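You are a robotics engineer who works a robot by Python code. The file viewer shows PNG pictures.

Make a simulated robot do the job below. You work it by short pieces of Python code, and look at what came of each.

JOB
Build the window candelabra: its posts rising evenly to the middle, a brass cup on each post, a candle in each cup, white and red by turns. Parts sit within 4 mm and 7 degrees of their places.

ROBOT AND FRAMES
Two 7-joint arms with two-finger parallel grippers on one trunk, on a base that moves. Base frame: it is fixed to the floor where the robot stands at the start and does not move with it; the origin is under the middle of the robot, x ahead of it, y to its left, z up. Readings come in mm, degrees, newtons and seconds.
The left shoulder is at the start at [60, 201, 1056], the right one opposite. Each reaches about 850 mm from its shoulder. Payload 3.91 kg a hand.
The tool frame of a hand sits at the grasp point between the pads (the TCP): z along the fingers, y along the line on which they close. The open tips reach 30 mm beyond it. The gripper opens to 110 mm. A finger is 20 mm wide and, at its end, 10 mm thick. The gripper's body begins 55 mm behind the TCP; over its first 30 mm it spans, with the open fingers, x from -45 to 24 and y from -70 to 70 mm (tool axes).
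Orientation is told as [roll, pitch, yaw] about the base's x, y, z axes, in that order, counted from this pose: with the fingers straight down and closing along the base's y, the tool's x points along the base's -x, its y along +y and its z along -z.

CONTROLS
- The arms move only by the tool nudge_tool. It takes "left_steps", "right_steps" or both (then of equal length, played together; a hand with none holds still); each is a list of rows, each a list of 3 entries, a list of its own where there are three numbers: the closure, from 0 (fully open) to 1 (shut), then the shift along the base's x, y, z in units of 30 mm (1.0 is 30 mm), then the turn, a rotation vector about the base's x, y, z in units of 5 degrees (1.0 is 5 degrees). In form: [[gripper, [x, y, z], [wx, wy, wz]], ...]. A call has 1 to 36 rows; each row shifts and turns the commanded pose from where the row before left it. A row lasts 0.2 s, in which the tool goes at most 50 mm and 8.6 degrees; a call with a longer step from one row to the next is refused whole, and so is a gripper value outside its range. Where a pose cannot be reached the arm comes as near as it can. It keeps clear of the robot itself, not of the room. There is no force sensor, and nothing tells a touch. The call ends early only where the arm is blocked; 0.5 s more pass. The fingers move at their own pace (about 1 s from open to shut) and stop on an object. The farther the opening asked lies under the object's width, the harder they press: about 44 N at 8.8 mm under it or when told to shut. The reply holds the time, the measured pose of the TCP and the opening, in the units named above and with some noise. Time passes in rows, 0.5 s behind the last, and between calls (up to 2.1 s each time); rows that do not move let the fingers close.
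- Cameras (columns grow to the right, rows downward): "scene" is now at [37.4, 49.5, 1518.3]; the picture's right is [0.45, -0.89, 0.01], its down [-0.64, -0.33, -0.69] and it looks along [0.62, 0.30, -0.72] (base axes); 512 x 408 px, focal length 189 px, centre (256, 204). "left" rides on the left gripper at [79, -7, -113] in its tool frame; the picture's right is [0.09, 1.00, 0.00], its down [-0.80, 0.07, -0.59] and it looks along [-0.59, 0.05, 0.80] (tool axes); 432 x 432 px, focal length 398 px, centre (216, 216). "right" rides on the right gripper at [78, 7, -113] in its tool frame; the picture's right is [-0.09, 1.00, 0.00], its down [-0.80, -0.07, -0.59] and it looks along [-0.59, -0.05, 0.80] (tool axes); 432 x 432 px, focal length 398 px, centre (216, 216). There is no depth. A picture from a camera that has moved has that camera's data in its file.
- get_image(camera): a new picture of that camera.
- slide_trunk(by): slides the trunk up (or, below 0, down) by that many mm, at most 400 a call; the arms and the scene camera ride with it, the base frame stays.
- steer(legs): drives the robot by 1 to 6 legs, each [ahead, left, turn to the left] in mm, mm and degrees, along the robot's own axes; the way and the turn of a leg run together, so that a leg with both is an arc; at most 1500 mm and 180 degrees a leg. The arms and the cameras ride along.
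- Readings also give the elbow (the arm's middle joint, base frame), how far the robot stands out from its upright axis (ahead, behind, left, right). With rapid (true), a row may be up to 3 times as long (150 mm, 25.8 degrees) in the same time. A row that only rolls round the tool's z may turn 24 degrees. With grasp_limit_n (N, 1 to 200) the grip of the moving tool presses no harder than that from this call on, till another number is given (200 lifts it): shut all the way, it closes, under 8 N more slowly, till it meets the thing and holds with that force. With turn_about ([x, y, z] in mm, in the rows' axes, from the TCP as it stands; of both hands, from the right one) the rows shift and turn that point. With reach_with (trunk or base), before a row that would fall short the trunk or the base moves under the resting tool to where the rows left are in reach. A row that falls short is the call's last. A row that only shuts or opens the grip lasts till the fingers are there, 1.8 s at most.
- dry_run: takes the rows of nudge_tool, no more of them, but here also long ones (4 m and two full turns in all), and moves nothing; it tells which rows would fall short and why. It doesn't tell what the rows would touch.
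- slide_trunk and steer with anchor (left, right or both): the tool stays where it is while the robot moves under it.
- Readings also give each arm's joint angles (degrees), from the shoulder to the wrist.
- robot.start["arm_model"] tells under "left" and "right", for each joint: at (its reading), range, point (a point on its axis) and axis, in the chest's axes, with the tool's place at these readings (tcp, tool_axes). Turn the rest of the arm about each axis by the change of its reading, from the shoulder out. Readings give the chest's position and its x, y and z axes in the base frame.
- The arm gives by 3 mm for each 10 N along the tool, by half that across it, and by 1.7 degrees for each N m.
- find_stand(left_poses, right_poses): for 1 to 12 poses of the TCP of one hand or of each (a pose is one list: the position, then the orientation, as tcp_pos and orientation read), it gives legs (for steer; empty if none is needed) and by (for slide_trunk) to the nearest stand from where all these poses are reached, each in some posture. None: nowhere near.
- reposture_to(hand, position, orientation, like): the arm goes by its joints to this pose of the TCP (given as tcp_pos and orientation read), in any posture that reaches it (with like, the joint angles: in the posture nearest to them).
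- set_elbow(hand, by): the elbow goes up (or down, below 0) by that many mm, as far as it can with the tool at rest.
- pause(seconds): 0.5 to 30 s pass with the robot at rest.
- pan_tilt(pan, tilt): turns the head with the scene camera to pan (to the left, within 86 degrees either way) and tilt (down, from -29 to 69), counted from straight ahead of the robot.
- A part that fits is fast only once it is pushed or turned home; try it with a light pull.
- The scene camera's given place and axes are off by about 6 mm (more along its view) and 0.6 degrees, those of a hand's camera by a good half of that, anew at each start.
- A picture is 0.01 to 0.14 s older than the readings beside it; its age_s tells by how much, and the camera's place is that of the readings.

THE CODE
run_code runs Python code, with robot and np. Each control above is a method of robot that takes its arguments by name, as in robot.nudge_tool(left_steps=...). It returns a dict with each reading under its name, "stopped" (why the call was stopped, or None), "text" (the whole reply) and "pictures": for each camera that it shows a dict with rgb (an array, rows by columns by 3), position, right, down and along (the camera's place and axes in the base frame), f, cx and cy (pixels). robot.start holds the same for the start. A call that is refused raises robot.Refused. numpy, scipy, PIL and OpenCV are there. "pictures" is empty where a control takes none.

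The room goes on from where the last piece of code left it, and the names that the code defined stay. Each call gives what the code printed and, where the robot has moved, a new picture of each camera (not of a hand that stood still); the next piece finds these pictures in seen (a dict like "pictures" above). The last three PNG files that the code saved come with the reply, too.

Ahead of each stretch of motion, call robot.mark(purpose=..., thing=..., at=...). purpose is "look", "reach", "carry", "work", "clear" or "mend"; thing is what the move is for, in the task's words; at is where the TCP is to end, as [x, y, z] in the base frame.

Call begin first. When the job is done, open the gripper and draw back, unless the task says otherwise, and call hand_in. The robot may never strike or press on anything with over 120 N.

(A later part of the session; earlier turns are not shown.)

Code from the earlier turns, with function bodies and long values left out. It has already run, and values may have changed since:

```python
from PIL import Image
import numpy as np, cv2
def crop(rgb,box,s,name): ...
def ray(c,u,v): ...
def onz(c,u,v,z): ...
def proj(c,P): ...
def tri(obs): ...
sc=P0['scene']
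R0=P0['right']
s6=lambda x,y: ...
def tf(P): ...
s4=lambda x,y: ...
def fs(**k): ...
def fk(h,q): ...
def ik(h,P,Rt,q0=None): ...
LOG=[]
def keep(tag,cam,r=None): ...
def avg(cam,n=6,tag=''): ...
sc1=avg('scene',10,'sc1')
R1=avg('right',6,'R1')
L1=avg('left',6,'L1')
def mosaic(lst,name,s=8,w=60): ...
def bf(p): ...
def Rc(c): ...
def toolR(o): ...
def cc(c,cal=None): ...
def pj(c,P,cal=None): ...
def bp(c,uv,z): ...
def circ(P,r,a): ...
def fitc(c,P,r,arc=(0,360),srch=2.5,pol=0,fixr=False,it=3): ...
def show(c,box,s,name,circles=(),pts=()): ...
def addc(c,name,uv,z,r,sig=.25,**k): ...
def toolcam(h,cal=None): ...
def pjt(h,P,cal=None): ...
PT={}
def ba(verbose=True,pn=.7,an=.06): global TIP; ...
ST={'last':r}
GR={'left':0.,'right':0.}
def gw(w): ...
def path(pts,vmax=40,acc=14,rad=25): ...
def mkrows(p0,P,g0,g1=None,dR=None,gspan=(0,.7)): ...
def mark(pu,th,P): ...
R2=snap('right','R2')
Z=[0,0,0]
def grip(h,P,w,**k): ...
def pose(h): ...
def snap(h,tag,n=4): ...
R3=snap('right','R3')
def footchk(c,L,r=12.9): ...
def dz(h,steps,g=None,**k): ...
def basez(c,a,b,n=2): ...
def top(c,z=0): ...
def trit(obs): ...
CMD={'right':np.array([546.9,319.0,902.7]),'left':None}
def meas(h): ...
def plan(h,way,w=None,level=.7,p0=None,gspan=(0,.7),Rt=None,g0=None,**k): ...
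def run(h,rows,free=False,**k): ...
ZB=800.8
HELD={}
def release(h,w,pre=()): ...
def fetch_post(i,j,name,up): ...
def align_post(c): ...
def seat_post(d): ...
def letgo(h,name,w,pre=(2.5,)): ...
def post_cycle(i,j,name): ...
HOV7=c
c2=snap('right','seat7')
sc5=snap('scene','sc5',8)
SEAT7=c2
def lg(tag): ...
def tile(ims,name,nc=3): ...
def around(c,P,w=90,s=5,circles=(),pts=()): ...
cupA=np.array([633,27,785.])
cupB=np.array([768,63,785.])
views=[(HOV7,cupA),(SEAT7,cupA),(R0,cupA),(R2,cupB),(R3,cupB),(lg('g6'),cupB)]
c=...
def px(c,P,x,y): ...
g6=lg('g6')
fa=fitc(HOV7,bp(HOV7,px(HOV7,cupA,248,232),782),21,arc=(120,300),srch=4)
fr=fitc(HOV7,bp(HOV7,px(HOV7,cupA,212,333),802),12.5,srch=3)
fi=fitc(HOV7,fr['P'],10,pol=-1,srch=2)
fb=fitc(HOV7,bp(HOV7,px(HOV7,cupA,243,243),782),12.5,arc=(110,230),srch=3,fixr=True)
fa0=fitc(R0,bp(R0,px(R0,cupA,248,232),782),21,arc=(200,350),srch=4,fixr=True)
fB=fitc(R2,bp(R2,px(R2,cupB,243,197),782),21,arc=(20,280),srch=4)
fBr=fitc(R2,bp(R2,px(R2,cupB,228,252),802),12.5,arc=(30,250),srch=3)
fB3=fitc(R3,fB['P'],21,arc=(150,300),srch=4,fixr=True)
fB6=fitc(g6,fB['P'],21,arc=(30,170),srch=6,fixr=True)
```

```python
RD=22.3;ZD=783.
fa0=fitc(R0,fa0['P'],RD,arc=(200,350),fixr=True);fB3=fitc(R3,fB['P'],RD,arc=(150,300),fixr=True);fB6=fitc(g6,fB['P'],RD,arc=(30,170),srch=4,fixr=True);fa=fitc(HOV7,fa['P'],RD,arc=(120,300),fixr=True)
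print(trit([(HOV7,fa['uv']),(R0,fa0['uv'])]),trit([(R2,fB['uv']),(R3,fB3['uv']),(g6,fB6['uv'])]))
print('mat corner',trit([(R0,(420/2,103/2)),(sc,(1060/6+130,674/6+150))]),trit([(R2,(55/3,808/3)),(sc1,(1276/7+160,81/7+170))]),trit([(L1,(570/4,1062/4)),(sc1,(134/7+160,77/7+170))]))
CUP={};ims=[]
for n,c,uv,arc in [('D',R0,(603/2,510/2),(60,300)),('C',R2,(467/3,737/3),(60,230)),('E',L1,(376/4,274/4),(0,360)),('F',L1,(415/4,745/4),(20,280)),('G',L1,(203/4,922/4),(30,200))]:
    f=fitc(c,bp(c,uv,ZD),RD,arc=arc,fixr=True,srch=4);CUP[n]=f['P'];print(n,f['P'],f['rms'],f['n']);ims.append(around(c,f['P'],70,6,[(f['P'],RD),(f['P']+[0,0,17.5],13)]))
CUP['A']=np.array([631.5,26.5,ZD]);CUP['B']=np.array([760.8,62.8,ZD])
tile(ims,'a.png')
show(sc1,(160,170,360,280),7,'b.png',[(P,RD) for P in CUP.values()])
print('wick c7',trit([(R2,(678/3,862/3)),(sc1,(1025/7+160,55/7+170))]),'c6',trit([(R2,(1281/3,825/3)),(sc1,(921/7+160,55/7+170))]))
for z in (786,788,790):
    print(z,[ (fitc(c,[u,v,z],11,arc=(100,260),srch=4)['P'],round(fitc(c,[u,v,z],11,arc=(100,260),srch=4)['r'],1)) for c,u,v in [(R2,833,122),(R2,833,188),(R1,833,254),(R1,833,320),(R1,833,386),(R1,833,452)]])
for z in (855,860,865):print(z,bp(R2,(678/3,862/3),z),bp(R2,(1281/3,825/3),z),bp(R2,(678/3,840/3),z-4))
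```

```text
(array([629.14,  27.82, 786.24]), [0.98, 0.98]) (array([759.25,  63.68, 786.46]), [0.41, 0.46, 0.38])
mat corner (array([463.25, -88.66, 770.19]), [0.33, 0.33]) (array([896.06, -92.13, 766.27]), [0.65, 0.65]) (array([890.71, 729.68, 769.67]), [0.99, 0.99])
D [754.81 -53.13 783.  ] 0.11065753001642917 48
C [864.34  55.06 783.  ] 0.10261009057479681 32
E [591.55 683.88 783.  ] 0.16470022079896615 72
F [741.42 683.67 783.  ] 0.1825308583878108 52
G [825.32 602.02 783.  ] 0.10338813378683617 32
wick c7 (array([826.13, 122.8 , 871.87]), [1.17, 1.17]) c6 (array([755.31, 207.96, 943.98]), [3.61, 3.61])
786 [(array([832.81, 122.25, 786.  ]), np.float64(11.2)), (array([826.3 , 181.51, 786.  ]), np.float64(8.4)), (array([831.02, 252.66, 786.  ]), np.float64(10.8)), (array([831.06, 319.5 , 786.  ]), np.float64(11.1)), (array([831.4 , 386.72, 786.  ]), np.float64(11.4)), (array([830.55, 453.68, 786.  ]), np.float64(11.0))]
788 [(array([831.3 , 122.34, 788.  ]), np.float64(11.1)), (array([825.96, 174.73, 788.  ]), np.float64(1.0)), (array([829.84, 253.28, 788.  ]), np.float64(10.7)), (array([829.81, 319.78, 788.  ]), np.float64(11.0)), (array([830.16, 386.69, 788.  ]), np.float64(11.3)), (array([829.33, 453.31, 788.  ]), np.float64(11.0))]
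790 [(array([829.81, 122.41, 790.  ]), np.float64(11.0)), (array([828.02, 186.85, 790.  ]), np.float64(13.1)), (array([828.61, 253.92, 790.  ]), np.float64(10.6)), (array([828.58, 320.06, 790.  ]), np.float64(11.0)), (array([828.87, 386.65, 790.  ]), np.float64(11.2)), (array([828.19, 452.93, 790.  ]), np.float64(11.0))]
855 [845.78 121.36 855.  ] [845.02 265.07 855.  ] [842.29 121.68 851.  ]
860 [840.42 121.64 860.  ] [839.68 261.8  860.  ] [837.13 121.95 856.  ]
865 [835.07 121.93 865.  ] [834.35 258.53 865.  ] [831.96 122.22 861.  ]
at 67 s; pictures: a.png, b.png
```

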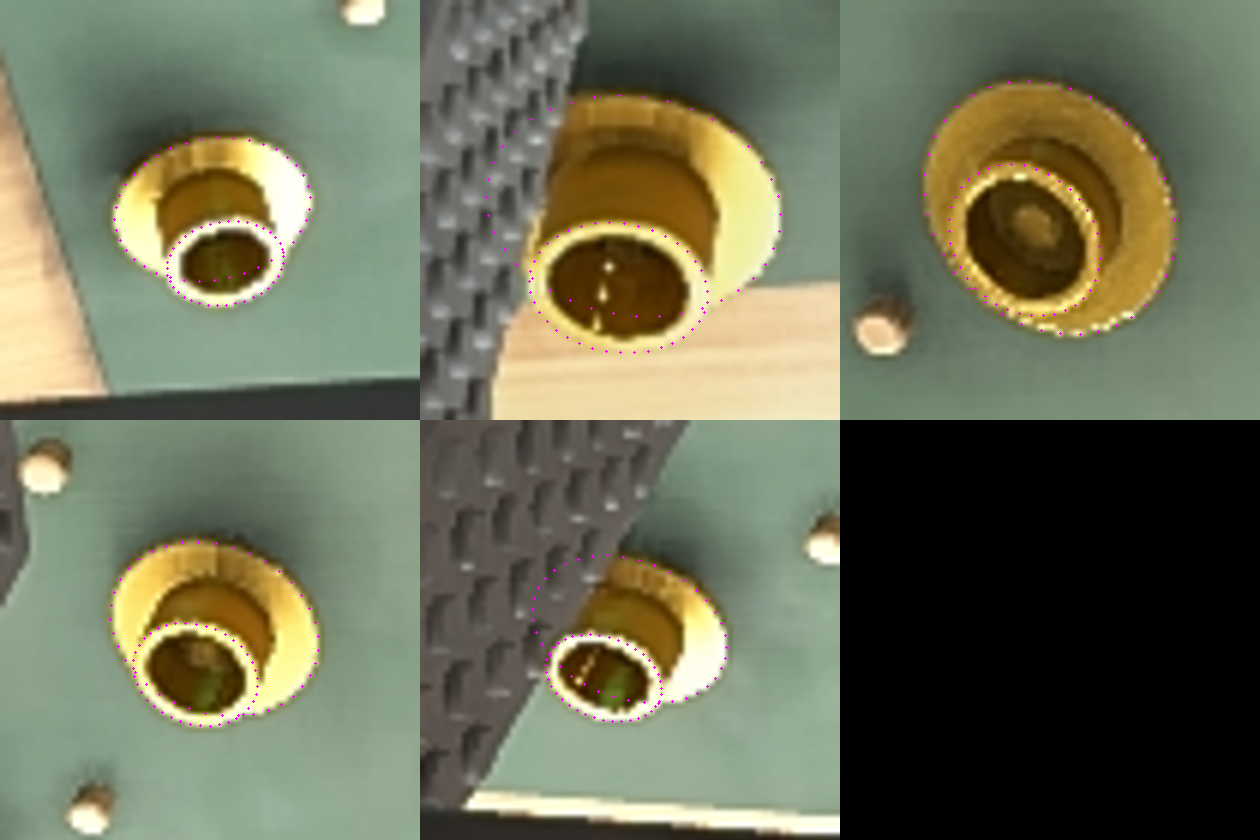

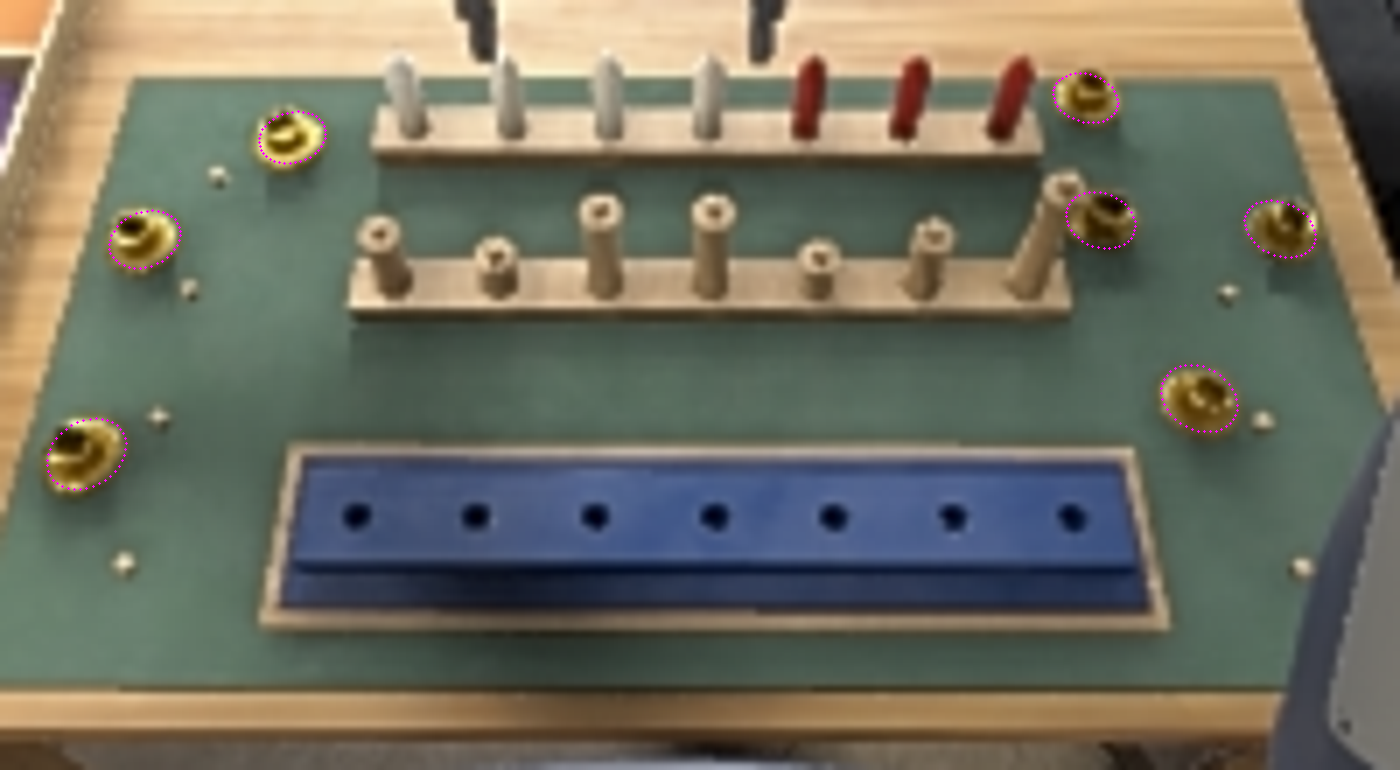

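```python
ZD=786.;RD=22.;HS=17.
CUP['A']=np.array([629.3,27.5,ZD]);CUP['B']=np.array([759.5,63.6,ZD])
for n,c in [('D',R0),('C',R2),('E',L1),('F',L1),('G',L1)]: CUP[n]=bp(c,pj(c,CUP[n]),ZD)
print(CUP)
letgo('right','short post',40)
A=CUP['A'];mark('reach','brass cup',[A[0],A[1],814.5]);c0=CMD['right'].copy()
run('right',plan('right',[[c0[0],c0[1],885],[A[0],A[1],878],[A[0],A[1],845]],w=44,gspan=(.3,.8),rad=[20,28],vmax=40,acc=11),free=True)
cA=snap('right','overA')
show(cA,(100,40,320,260),5,'a.png',[(A,RD),(A+[0,0,HS],13)])
```

```text
{'D': array([751.93, -53.1 , 786.  ]), 'C': array([861.77,  55.91, 786.  ]), 'E': array([590.58, 684.71, 786.  ]), 'F': array([739.44, 684.51, 786.  ]), 'G': array([822.76, 603.41, 786.  ]), 'A': array([629.3,  27.5, 786. ]), 'B': array([759.5,  63.6, 786. ])}
t67.7 right n2 cmd [550.38 121.66 834.8 ] err [ 0.24  0.76 -0.77] tilt [ 0.    0.22 -0.03] w 40.1 
t70.3 right n9 cmd [629.3  27.5 845. ] err [ 0.02 -0.37 -0.13] tilt [-0.09  0.15 -0.08] w 44.1
at 70 s; pictures: scene, right, a.png
```

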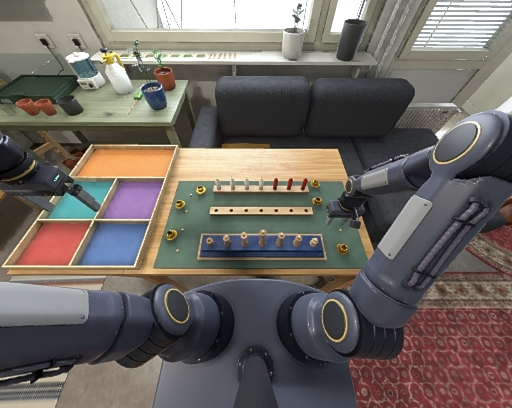

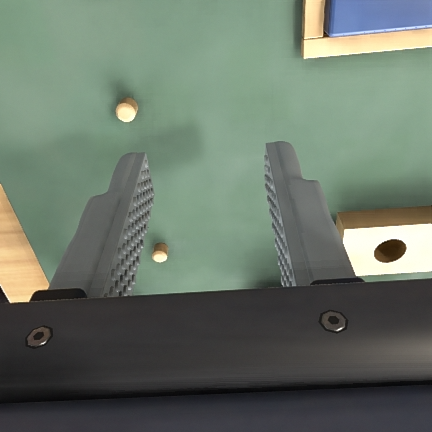

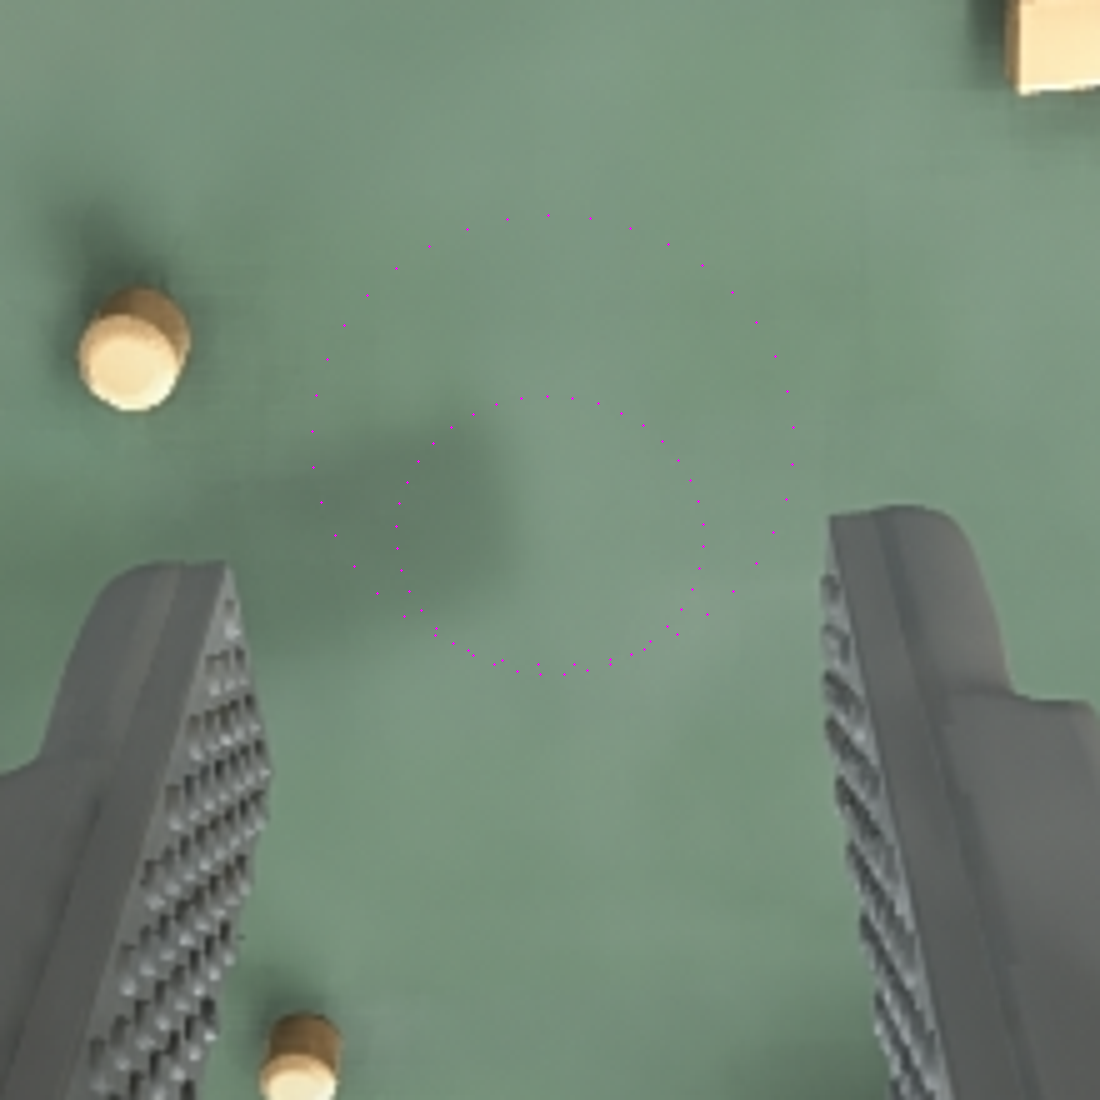

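```python
sc6=snap('scene','sc6',10)
crop(sc6['rgb'],(160,170,380,280),6,'a.png')
tile([show(c,(300,175,370,275),7,None) for c in (sc1,sc5,sc6)],'b.png')
print(bp(sc6,(342.5,249),786))
```

```text
[534.02   4.42 786.  ]
at 70 s; pictures: a.png, b.png
```

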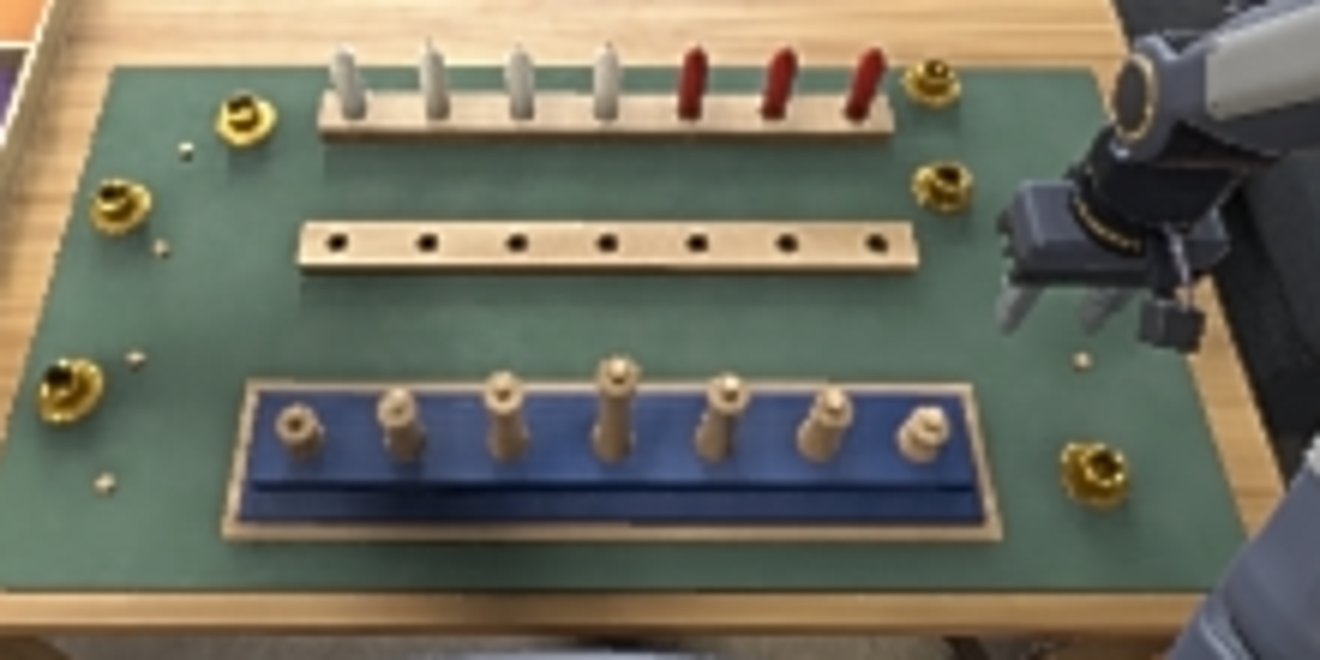

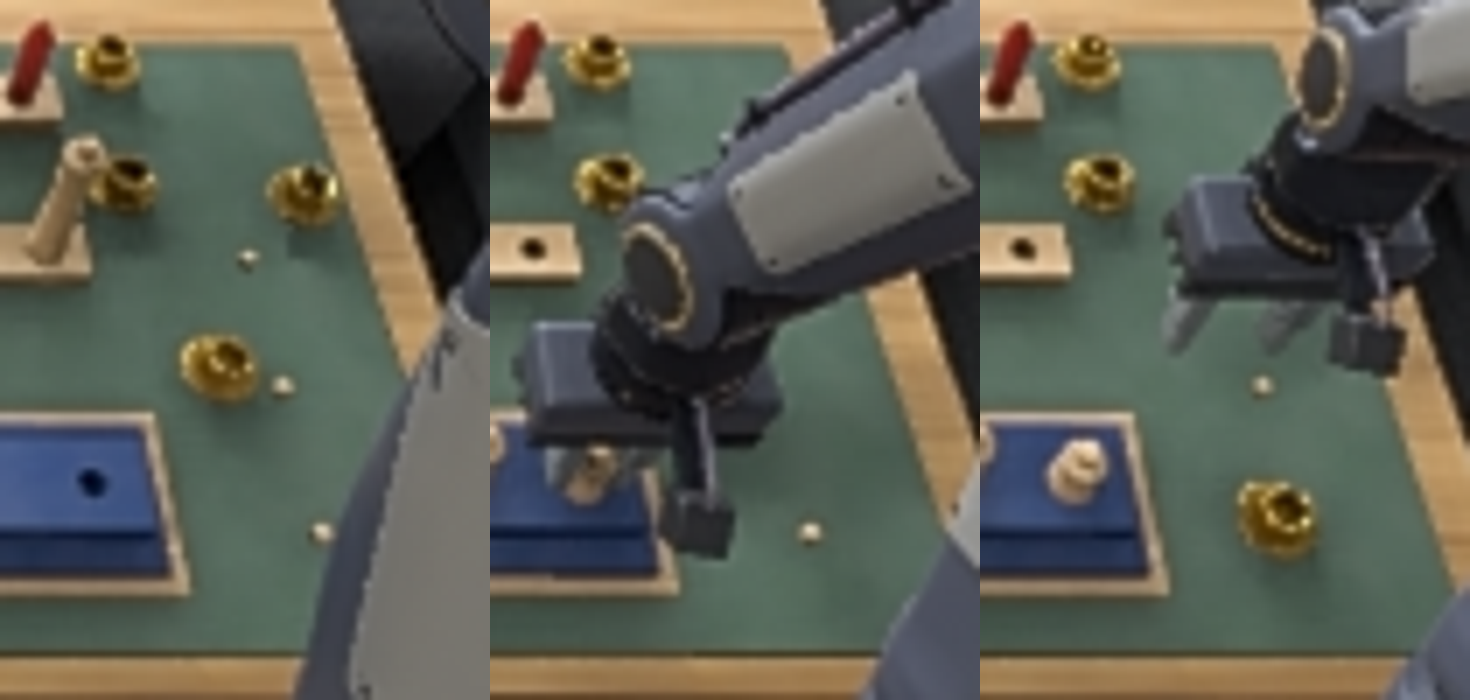

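```python
A=CUP['A']=np.array([533.5,3.5,ZD])
rows=plan('right',[[A[0]+20,A[1]+5,852],[A[0],A[1],845]],rad=20,vmax=36,acc=12)
print(robot.dry_run(right_steps=rows+[[rows[-1][0],[0,0,-1],Z]])['text'])
mark('reach','brass cup',[A[0],A[1],814.5])
run('right',rows,free=True)
cA=snap('right','overA2')
show(cA,(100,40,320,260),5,'a.png',[(A,RD),(A+[0,0,HS],13)])
```

```text
every row is in reach
t71.9 right n6 cmd [533.5   3.5 845. ] err [-0.16  0.21 -0.13] tilt [-0.05 -0.1   0.02] w 44.1
at 72 s; pictures: scene, right, a.png
```

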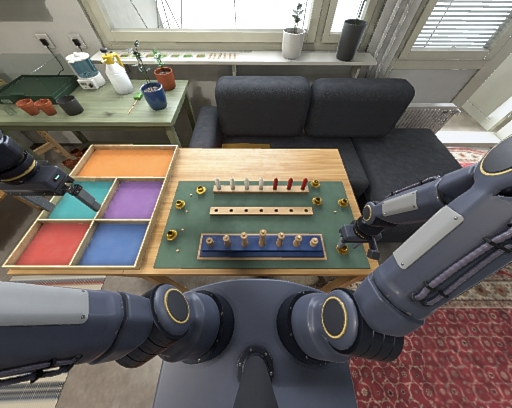

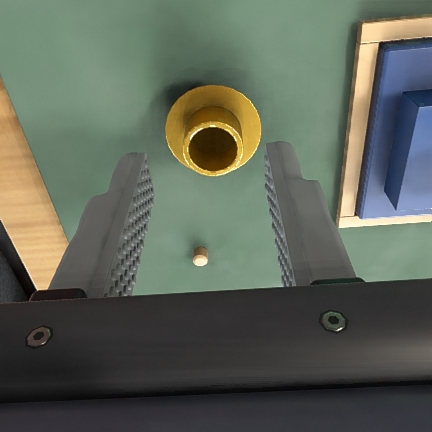

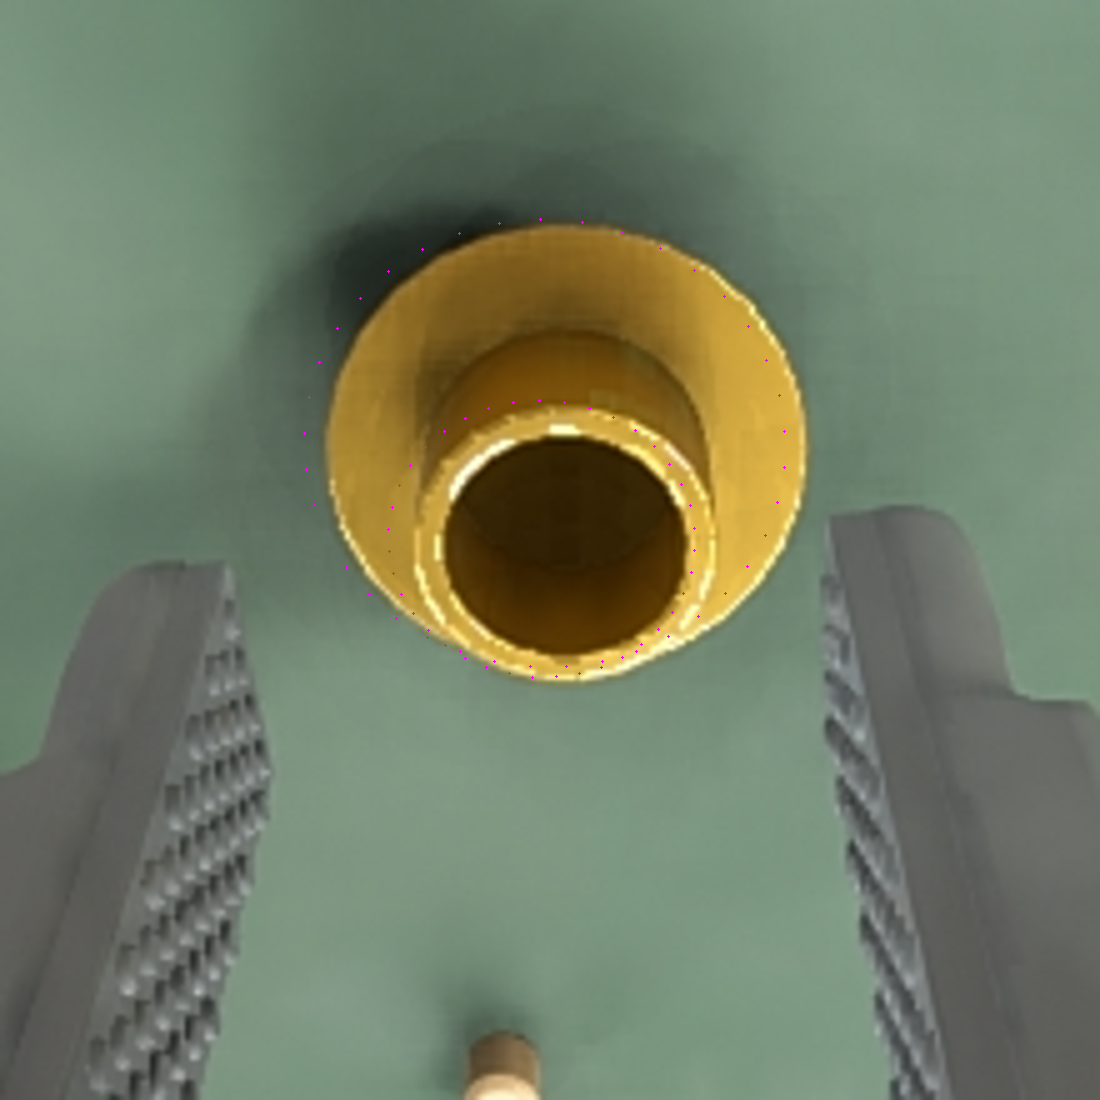

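```python
def cupfit(c,P,srch=7):
    f=fitc(c,P,RD,arc=(60,300),srch=srch,fixr=True);f=fitc(c,f['P'],RD,arc=(60,300),srch=2)
    g=fitc(c,f['P']+[0,0,HS],10.4,pol=-1,srch=3);print('dish',f['P'],round(f['r'],2),round(f['rms'],2),'bore',g['P'],round(g['r'],2),round(g['rms'],2));return f,g
f,g=cupfit(cA,A);print(cA['tcp'],CMD['right'])
o=fitc(cA,g['P'],12.7,srch=1.5);print(o['P'],o['r'])
xy=CMD['right'][:2]+f['P'][:2]-cA['tcp'][:2]
ZG=814.5
run('right',plan('right',[[*xy,ZG]],w=38,vmax=14,acc=9,level=0)+[[1.0,Z,Z]])
gA=snap('right','gripA')
show(gA,(100,70,320,270),5,'a.png',[(f['P'],RD),(f['P']+[0,0,HS],10.4)])
```

```text
dish [534.17   5.44 786.  ] 22.03 0.1 bore [534.1    5.46 803.  ] 10.39 0.1
[533.01   3.47 845.13] [533.42   3.6  844.93]
[534.14   5.43 803.  ] 12.932060584180403
t73.6 right n5 cmd [534.58   5.58 814.5 ] err [0.09 0.13 1.06] tilt [-0.11  0.   -0.06] w 24.0
at 74 s; pictures: scene, right, a.png
```

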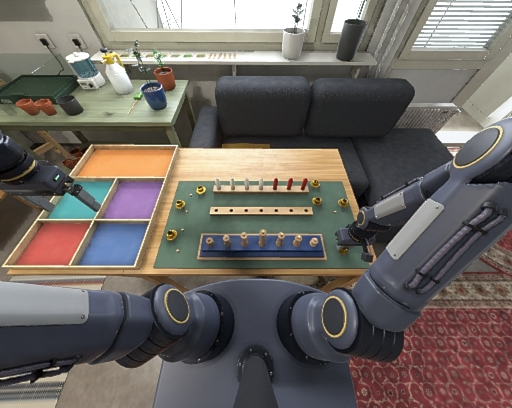

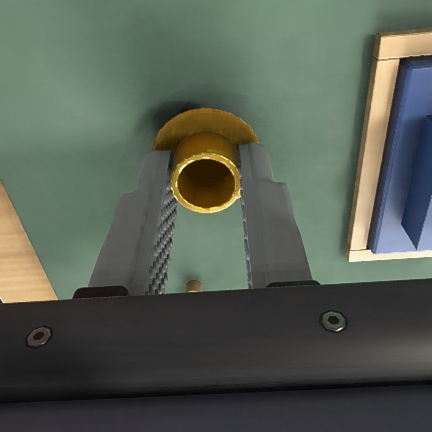

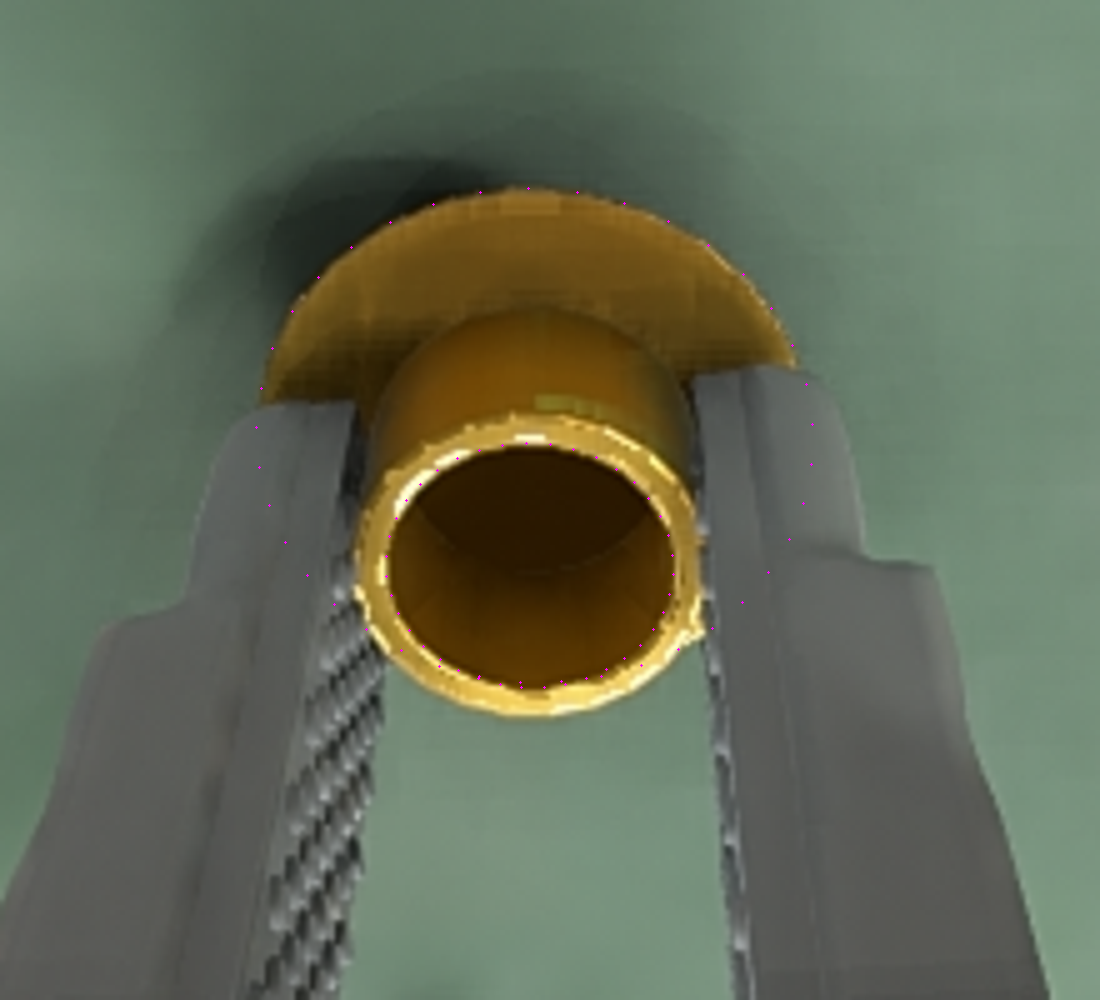

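```python
ZM=768.5
PL={1:30,2:54,3:78,4:102,5:78,6:54,7:30}
def cup_inhand(c,dd):
    t=c['tcp'];f=fitc(c,[t[0],t[1],t[2]-dd],RD,arc=(115,245),fixr=True,srch=4);g=fitc(c,[t[0],t[1],t[2]-dd+HS],10.4,pol=-1,srch=4)
    print('dish-tcp',f['P']-t,round(f['rms'],2),f['uv'],'bore-tcp',g['P']-t,round(g['r'],2),round(g['rms'],2),g['uv']);return f,g
DD=meas('right')[0][2]-ZD;print(DD);cup_inhand(gA,DD)
HELD.update(name='brass cup',j=7,DD=DD,L=DD+ZD-ZM)
H=PT['h7'].copy();H[0]+=.7;zs=ZB+PL[7]+HELD['L'];c0=CMD['right'].copy()
mark('carry','brass cup',[H[0],H[1],zs])
run('right',plan('right',[[c0[0],c0[1],zs+30],[H[0],H[1],zs+28]],rad=55,vmax=36,acc=10),free=True)
c=snap('right','cuphov7');f,g=cup_inhand(c,DD)
T=np.array([H[0],H[1],ZB+PL[7]])
show(c,(120,60,300,240),6,'a.png',[(T,11.8),(T+[0,0,10],4.5),([*T[:2],ZB],12.9),(f['P'],RD),(g['P'],10.4)])
```

```text
29.555907450989935
dish-tcp [ -0.61  -0.26 -29.56] 0.16 [206.99 161.45] bore-tcp [ -0.46  -0.16 -12.56] 10.45 0.11 [206.26 184.57]
t75.9 right n9 cmd [549.61 121.33 905.86] err [0.68 0.52 0.66] tilt [-0.11  0.03 -0.03] w 24.0 
dish-tcp [ -0.52  -0.47 -29.56] 0.29 [206.5  161.76] bore-tcp [ -0.46  -0.15 -12.56] 10.44 0.12 [206.29 184.62]
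at 76 s; pictures: scene, right, a.png
```

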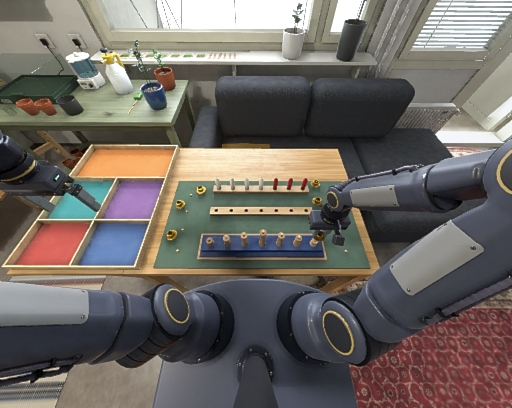

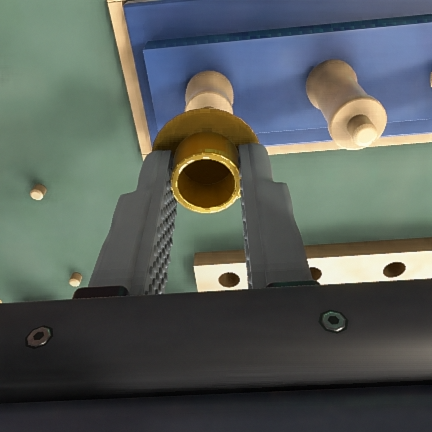

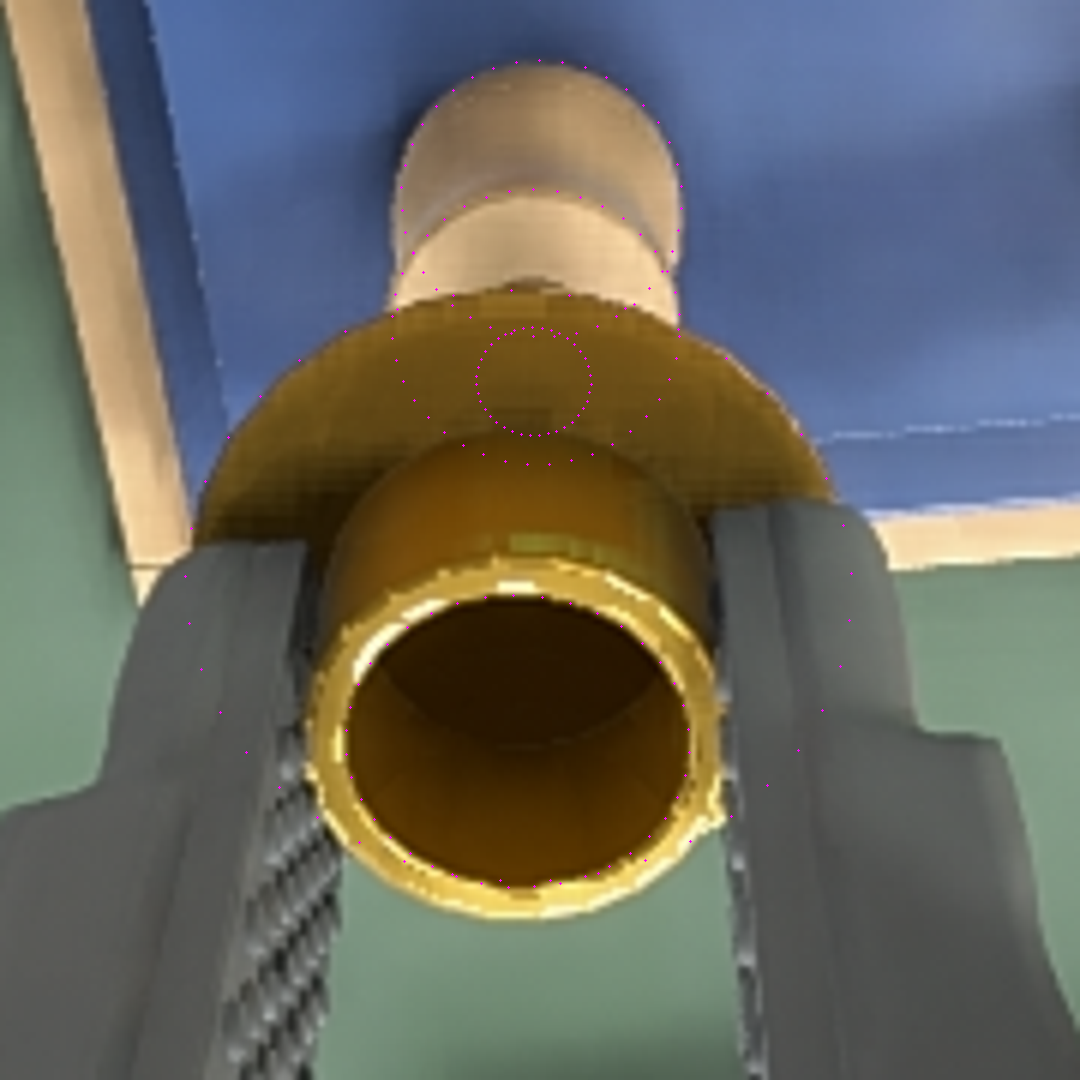

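```python
def align_cup(c):
    j=HELD['j'];H=PT[f'h{j}'];f,g=cup_inhand(c,HELD['DD'])
    ft=fitc(c,[H[0]+.5,H[1],ZB],12.9,arc=(110,250),fixr=True,srch=4.5)
    tp=fitc(c,[ft['P'][0],ft['P'][1],ZB+PL[j]],11.8,arc=(115,245),fixr=True,srch=2.5,pol=1)
    ax=.3*f['P'][:2]+.7*g['P'][:2];d=.5*(tp['P'][:2]+ft['P'][:2])-ax
    print('foot',ft['P'],round(ft['rms'],2),ft['n'],'collar',tp['P'],round(tp['rms'],2),tp['n'],'cup',ax,'=> d',d)
    show(c,(140,20,280,230),5,'al.png',[(tp['P'],11.8),(ft['P'],12.9),(f['P'],RD),(g['P'],10.4)])
    return d
def seat_cup(h,d,over=2.5):
    c=CMD[h].copy();xy=c[:2]+d;zs=ZB+PL[HELD['j']]+HELD['L']
    assert np.linalg.norm(d)<4.5
    rows=plan(h,[[*xy,zs+15],[*xy,zs+1]],level=0,vmax=8,acc=8,rad=3)+[[GR[h],[0,0,-(1+over)/30],Z]]
    run(h,rows);e=meas(h)[0][2]-zs;print('over seat',round(e,2));return e
d=align_cup(c)
e=seat_cup('right',d,3.5)
c2=snap('right','cupseat7');cup_inhand(c2,DD)
def nbr(c,j):
    H=PT[f'h{j}'];ft=fitc(c,[H[0]+.5,H[1],ZB],12.9,arc=(95,265),fixr=True,srch=4.5);print('foot',j,ft['P'],ft['uv']);return ft
nbr(c2,7);nbr(c2,6)
show(c2,(100,40,432,270),4,'a.png')
```

```text
dish-tcp [ -0.52  -0.47 -29.56] 0.29 [206.5  161.76] bore-tcp [ -0.46  -0.15 -12.56] 10.44 0.12 [206.29 184.62]
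foot [549.79 120.87 800.8 ] 0.09 28 collar [550.23 121.19 830.8 ] 0.18 26 cup [549.79 121.22] => d [ 0.22 -0.19]
t77.4 right n6 cmd [550.16 121.4  874.36] err [ 0.06 -0.07  0.16] tilt [-0.08 -0.06  0.  ] w 24.0 
over seat -3.34
dish-tcp [ -0.64  -0.27 -29.56] 0.29 [206.86 161.37] bore-tcp [ -0.43  -0.14 -12.56] 10.44 0.12 [206.27 184.63]
foot 7 [549.03 120.49 800.8 ] [208.97 116.61]
foot 6 [548.75 185.87 800.8 ] [345.46 104.93]
at 77 s; pictures: scene, right, al.png, a.png
```

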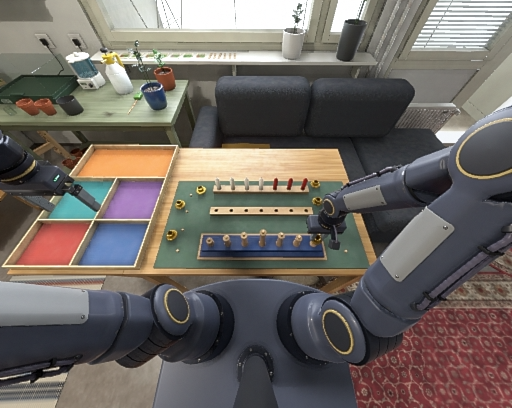

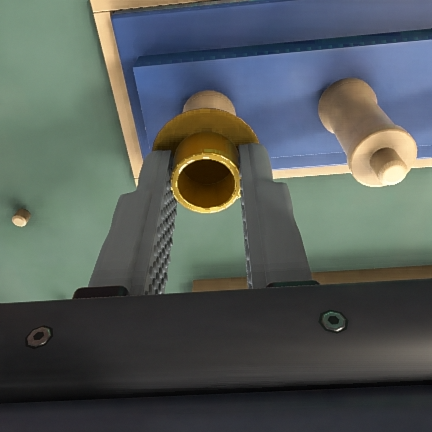

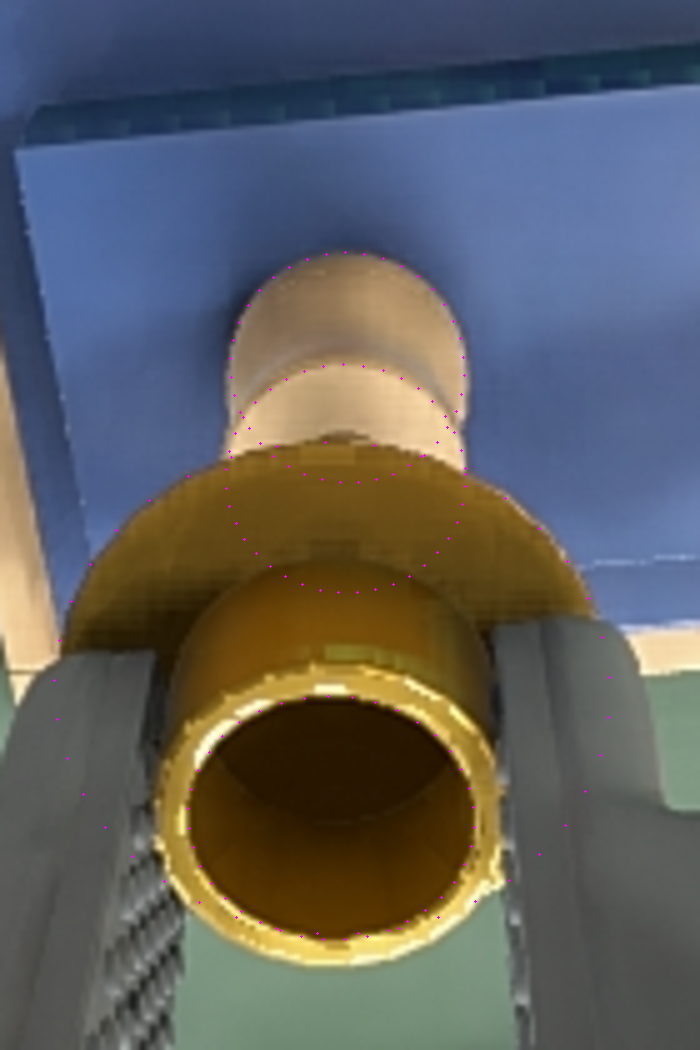

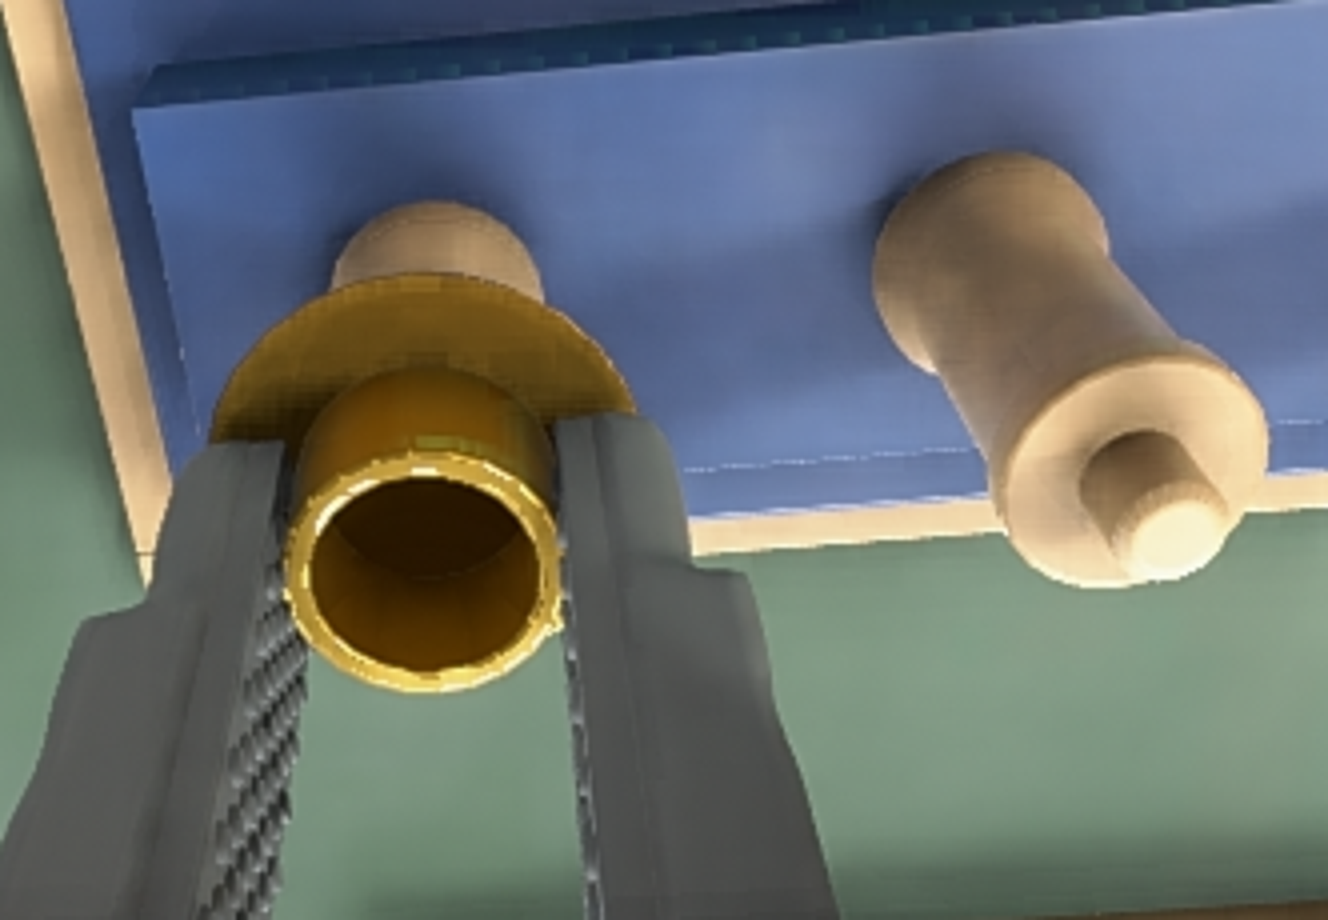

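```python
mark('work','brass cup: press home',CMD['right']-[0,0,2])
dz('right',[-3,-2.5])
c3=snap('right','cupseat7b');cup_inhand(c3,DD)
def camh(c,j):
    "camera height over a post's collar, from the neighbour's collar and own foot"
    H=PT[f'h{j}'];f=fitc(c,[H[0]+.5,H[1]-1,ZB+PL[j]],11.8,srch=5);return f
for c in (c2,c3):
    f=camh(c,6);a=nbr(c,7);b=nbr(c,6);print(c['tcp'],f['P'],f['r'],f['uv'],'height',(cc(c)[0][2]-ZB)*65.4/np.linalg.norm(a['P']-b['P']))
```

```text
t78.0 right n2 cmd [550.16 121.4  868.86] err [0.04 0.02 5.46] tilt [-0.07 -0.09  0.01] w 24.0 
dish-tcp [ -0.39  -0.51 -29.56] 0.35 [206.32 161.89] bore-tcp [ -0.42  -0.15 -12.56] 10.45 0.11 [206.25 184.64]
foot 7 [549.03 120.49 800.8 ] [208.97 116.61]
foot 6 [548.75 185.87 800.8 ] [345.46 104.93]
[549.99 120.65 874.33] [548.89 186.   854.8 ] 11.792326254733128 [383.65 160.15] height 183.8493545857812
foot 7 [549.06 120.48 800.8 ] [208.75 116.65]
foot 6 [548.83 185.8  800.8 ] [345.27 105.08]
[550.02 120.72 874.12] [548.84 185.88 854.8 ] 11.832747150592143 [383.35 160.25] height 183.69219615372452
at 78 s; pictures: scene
```

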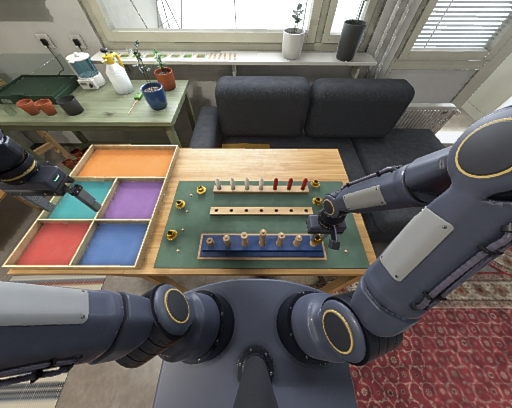

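```python
mark('work','brass cup: light pull',CMD['right']+[0,0,8])
dz('right',[4.5,3.5])
c4=snap('right','cuppull');cup_inhand(c4,DD)
a=nbr(c4,7);b=nbr(c4,6);print(c4['tcp'],camh(c4,6)['uv'])
```

```text
t78.8 right n2 cmd [550.16 121.4  876.86] err [-0.1  -0.27  0.18] tilt [-0.11 -0.02 -0.01] w 24.0 
dish-tcp [ -0.62  -0.2  -29.56] 0.16 [207.15 161.36] bore-tcp [ -0.37  -0.2  -12.56] 10.43 0.1 [206.17 184.77]
foot 7 [548.73 120.91 800.8 ] [209.33 115.28]
foot 6 [548.63 186.2  800.8 ] [344.14 104.09]
[549.33 121.06 876.77] [381.51 158.69]
at 79 s; pictures: scene
```

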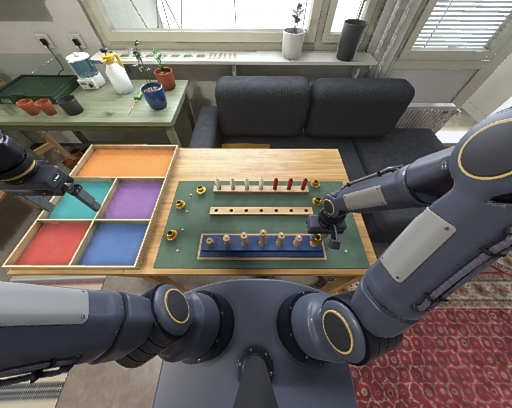

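```python
ZM=771.8
def over_cup(h,n,way=None,up=28):
    P=CUP[n];c0=CMD[h].copy();mark('reach','brass cup',[P[0],P[1],ZG])
    if way is None: way=[[c0[0],c0[1],c0[2]+up],[c0[0]+70,c0[1]+.25*(P[1]-c0[1]),c0[2]+up],[P[0],P[1],890],[P[0],P[1],845]]
    run(h,plan(h,way,w=46,gspan=(.3,.8),rad=[15,50,35][-(len(way)-1):],vmax=44,acc=11),free=True)
    c=snap(h,'over'+n);f,g=cupfit(c,P)
    show(c,(100,40,320,260),4,'a.png',[(f['P'],RD),(g['P'],10.4)])
    ok=f['rms']<.3 and g['rms']<.3 and abs(f['r']-22)<.6 and abs(g['r']-10.4)<.5 and np.linalg.norm(f['P'][:2]-g['P'][:2])<1.5
    return c,f,ok
def take_cup(h,c,f,j,via=None):
    xy=CMD[h][:2]+f['P'][:2]-c['tcp'][:2]
    run(h,plan(h,[[*xy,ZG]],w=38,vmax=14,acc=9,level=0)+[[1.0,Z,Z]])
    w=ST['last'][h+'_gripper_width'];assert 22<w<27,w
    DD=.5*(meas(h)[0][2]+ZG)-ZD;HELD.update(name='brass cup',j=j,DD=DD,L=DD+ZD-ZM)
    H=PT[f'h{j}'].copy();H[0]+=.5;H[1]-=.4;zs=ZB+PL[j]+HELD['L'];c0=CMD[h].copy()
    mark('carry','brass cup',[H[0],H[1],zs])
    if via is None:
        u=np.array([c0[0]-H[0],c0[1]-H[1]]);u/=np.linalg.norm(u);via=[[c0[0],c0[1],870],[*(H[:2]+u*65),zs+32]]
    run(h,plan(h,via+[[H[0],H[1],zs+29]],rad=[35]*(len(via)-1)+[45],vmax=42,acc=10,level=.5),free=True)
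    return snap(h,f'cuphov{j}')
mark('carry','brass cup',CMD['right']-[0,0,3])
run('right',release('right',42,[-3.2]))
c,f,ok=over_cup('right','B');print(ok)
```

```text
t79.6 right n2 cmd [550.16 121.4  873.66] err [0.78 0.48 0.38] tilt [-0.18  0.06  0.01] w 42.3 
t82.1 right n11 cmd [759.5  63.6 845. ] err [-0.06 -1.1   0.21] tilt [-0.02 -0.26 -0.01] w 45.0 
dish [759.78  63.02 786.  ] 22.16 0.14 bore [759.79  63.03 803.  ] 10.46 0.1
True
at 82 s; pictures: scene, right, a.png
```

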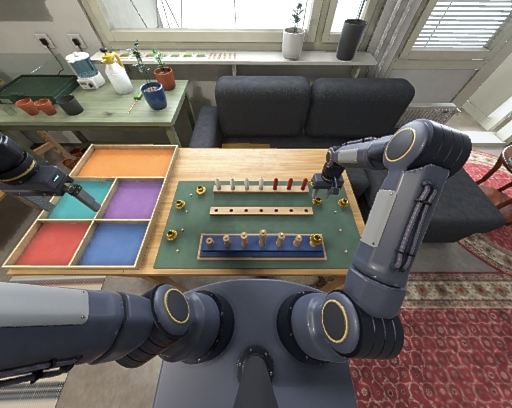

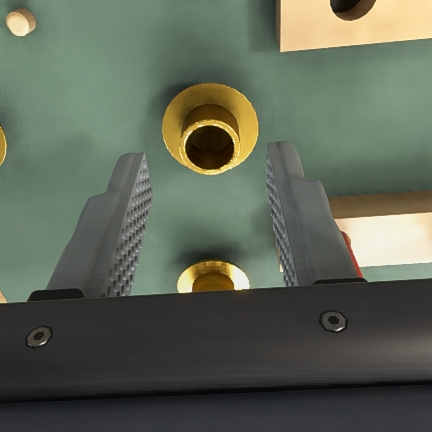

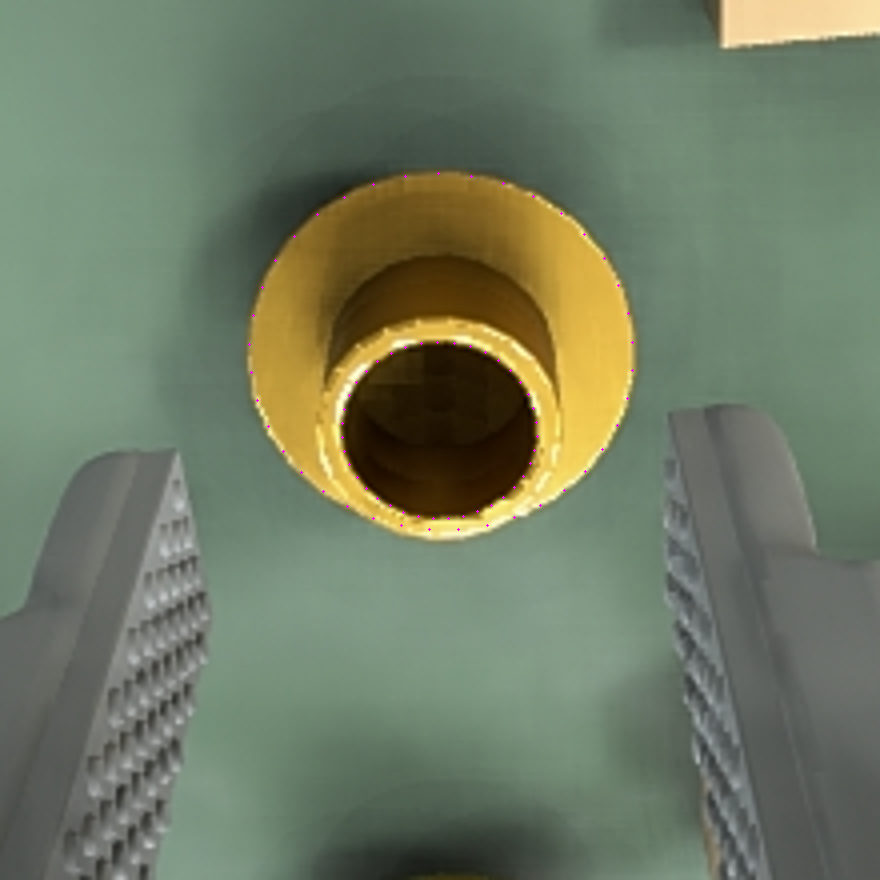

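```python
c=take_cup('right',c,f,6);d=align_cup(c);e=seat_cup('right',d,3)
show(c,(0,0,432,300),3,'b.png')
```

```text
t84.0 right n5 cmd [760.12  63.67 814.5 ] err [-1.15  0.73  0.72] tilt [ 0.03 -0.19 -0.01] w 24.6 
t86.7 right n12 cmd [549.18 186.98 926.86] err [-0.4   1.89  0.4 ] tilt [-0.04 -0.26 -0.02] w 24.6 
dish-tcp [ -0.29  -0.45 -28.86] 0.37 [206.5  162.79] bore-tcp [ -0.25  -0.15 -11.86] 10.46 0.11 [206.27 185.98]
foot [550.85 187.86 800.8 ] 0.1 28 collar [551.15 188.06 854.8 ] 0.1 24 cup [549.59 189.59] => d [ 1.41 -1.63]
t88.2 right n6 cmd [550.39 186.3  894.86] err [0.01 0.8  3.58] tilt [ 0.11 -0.13 -0.  ] w 24.5 
over seat 0.58
at 88 s; pictures: scene, right, al.png, b.png
```

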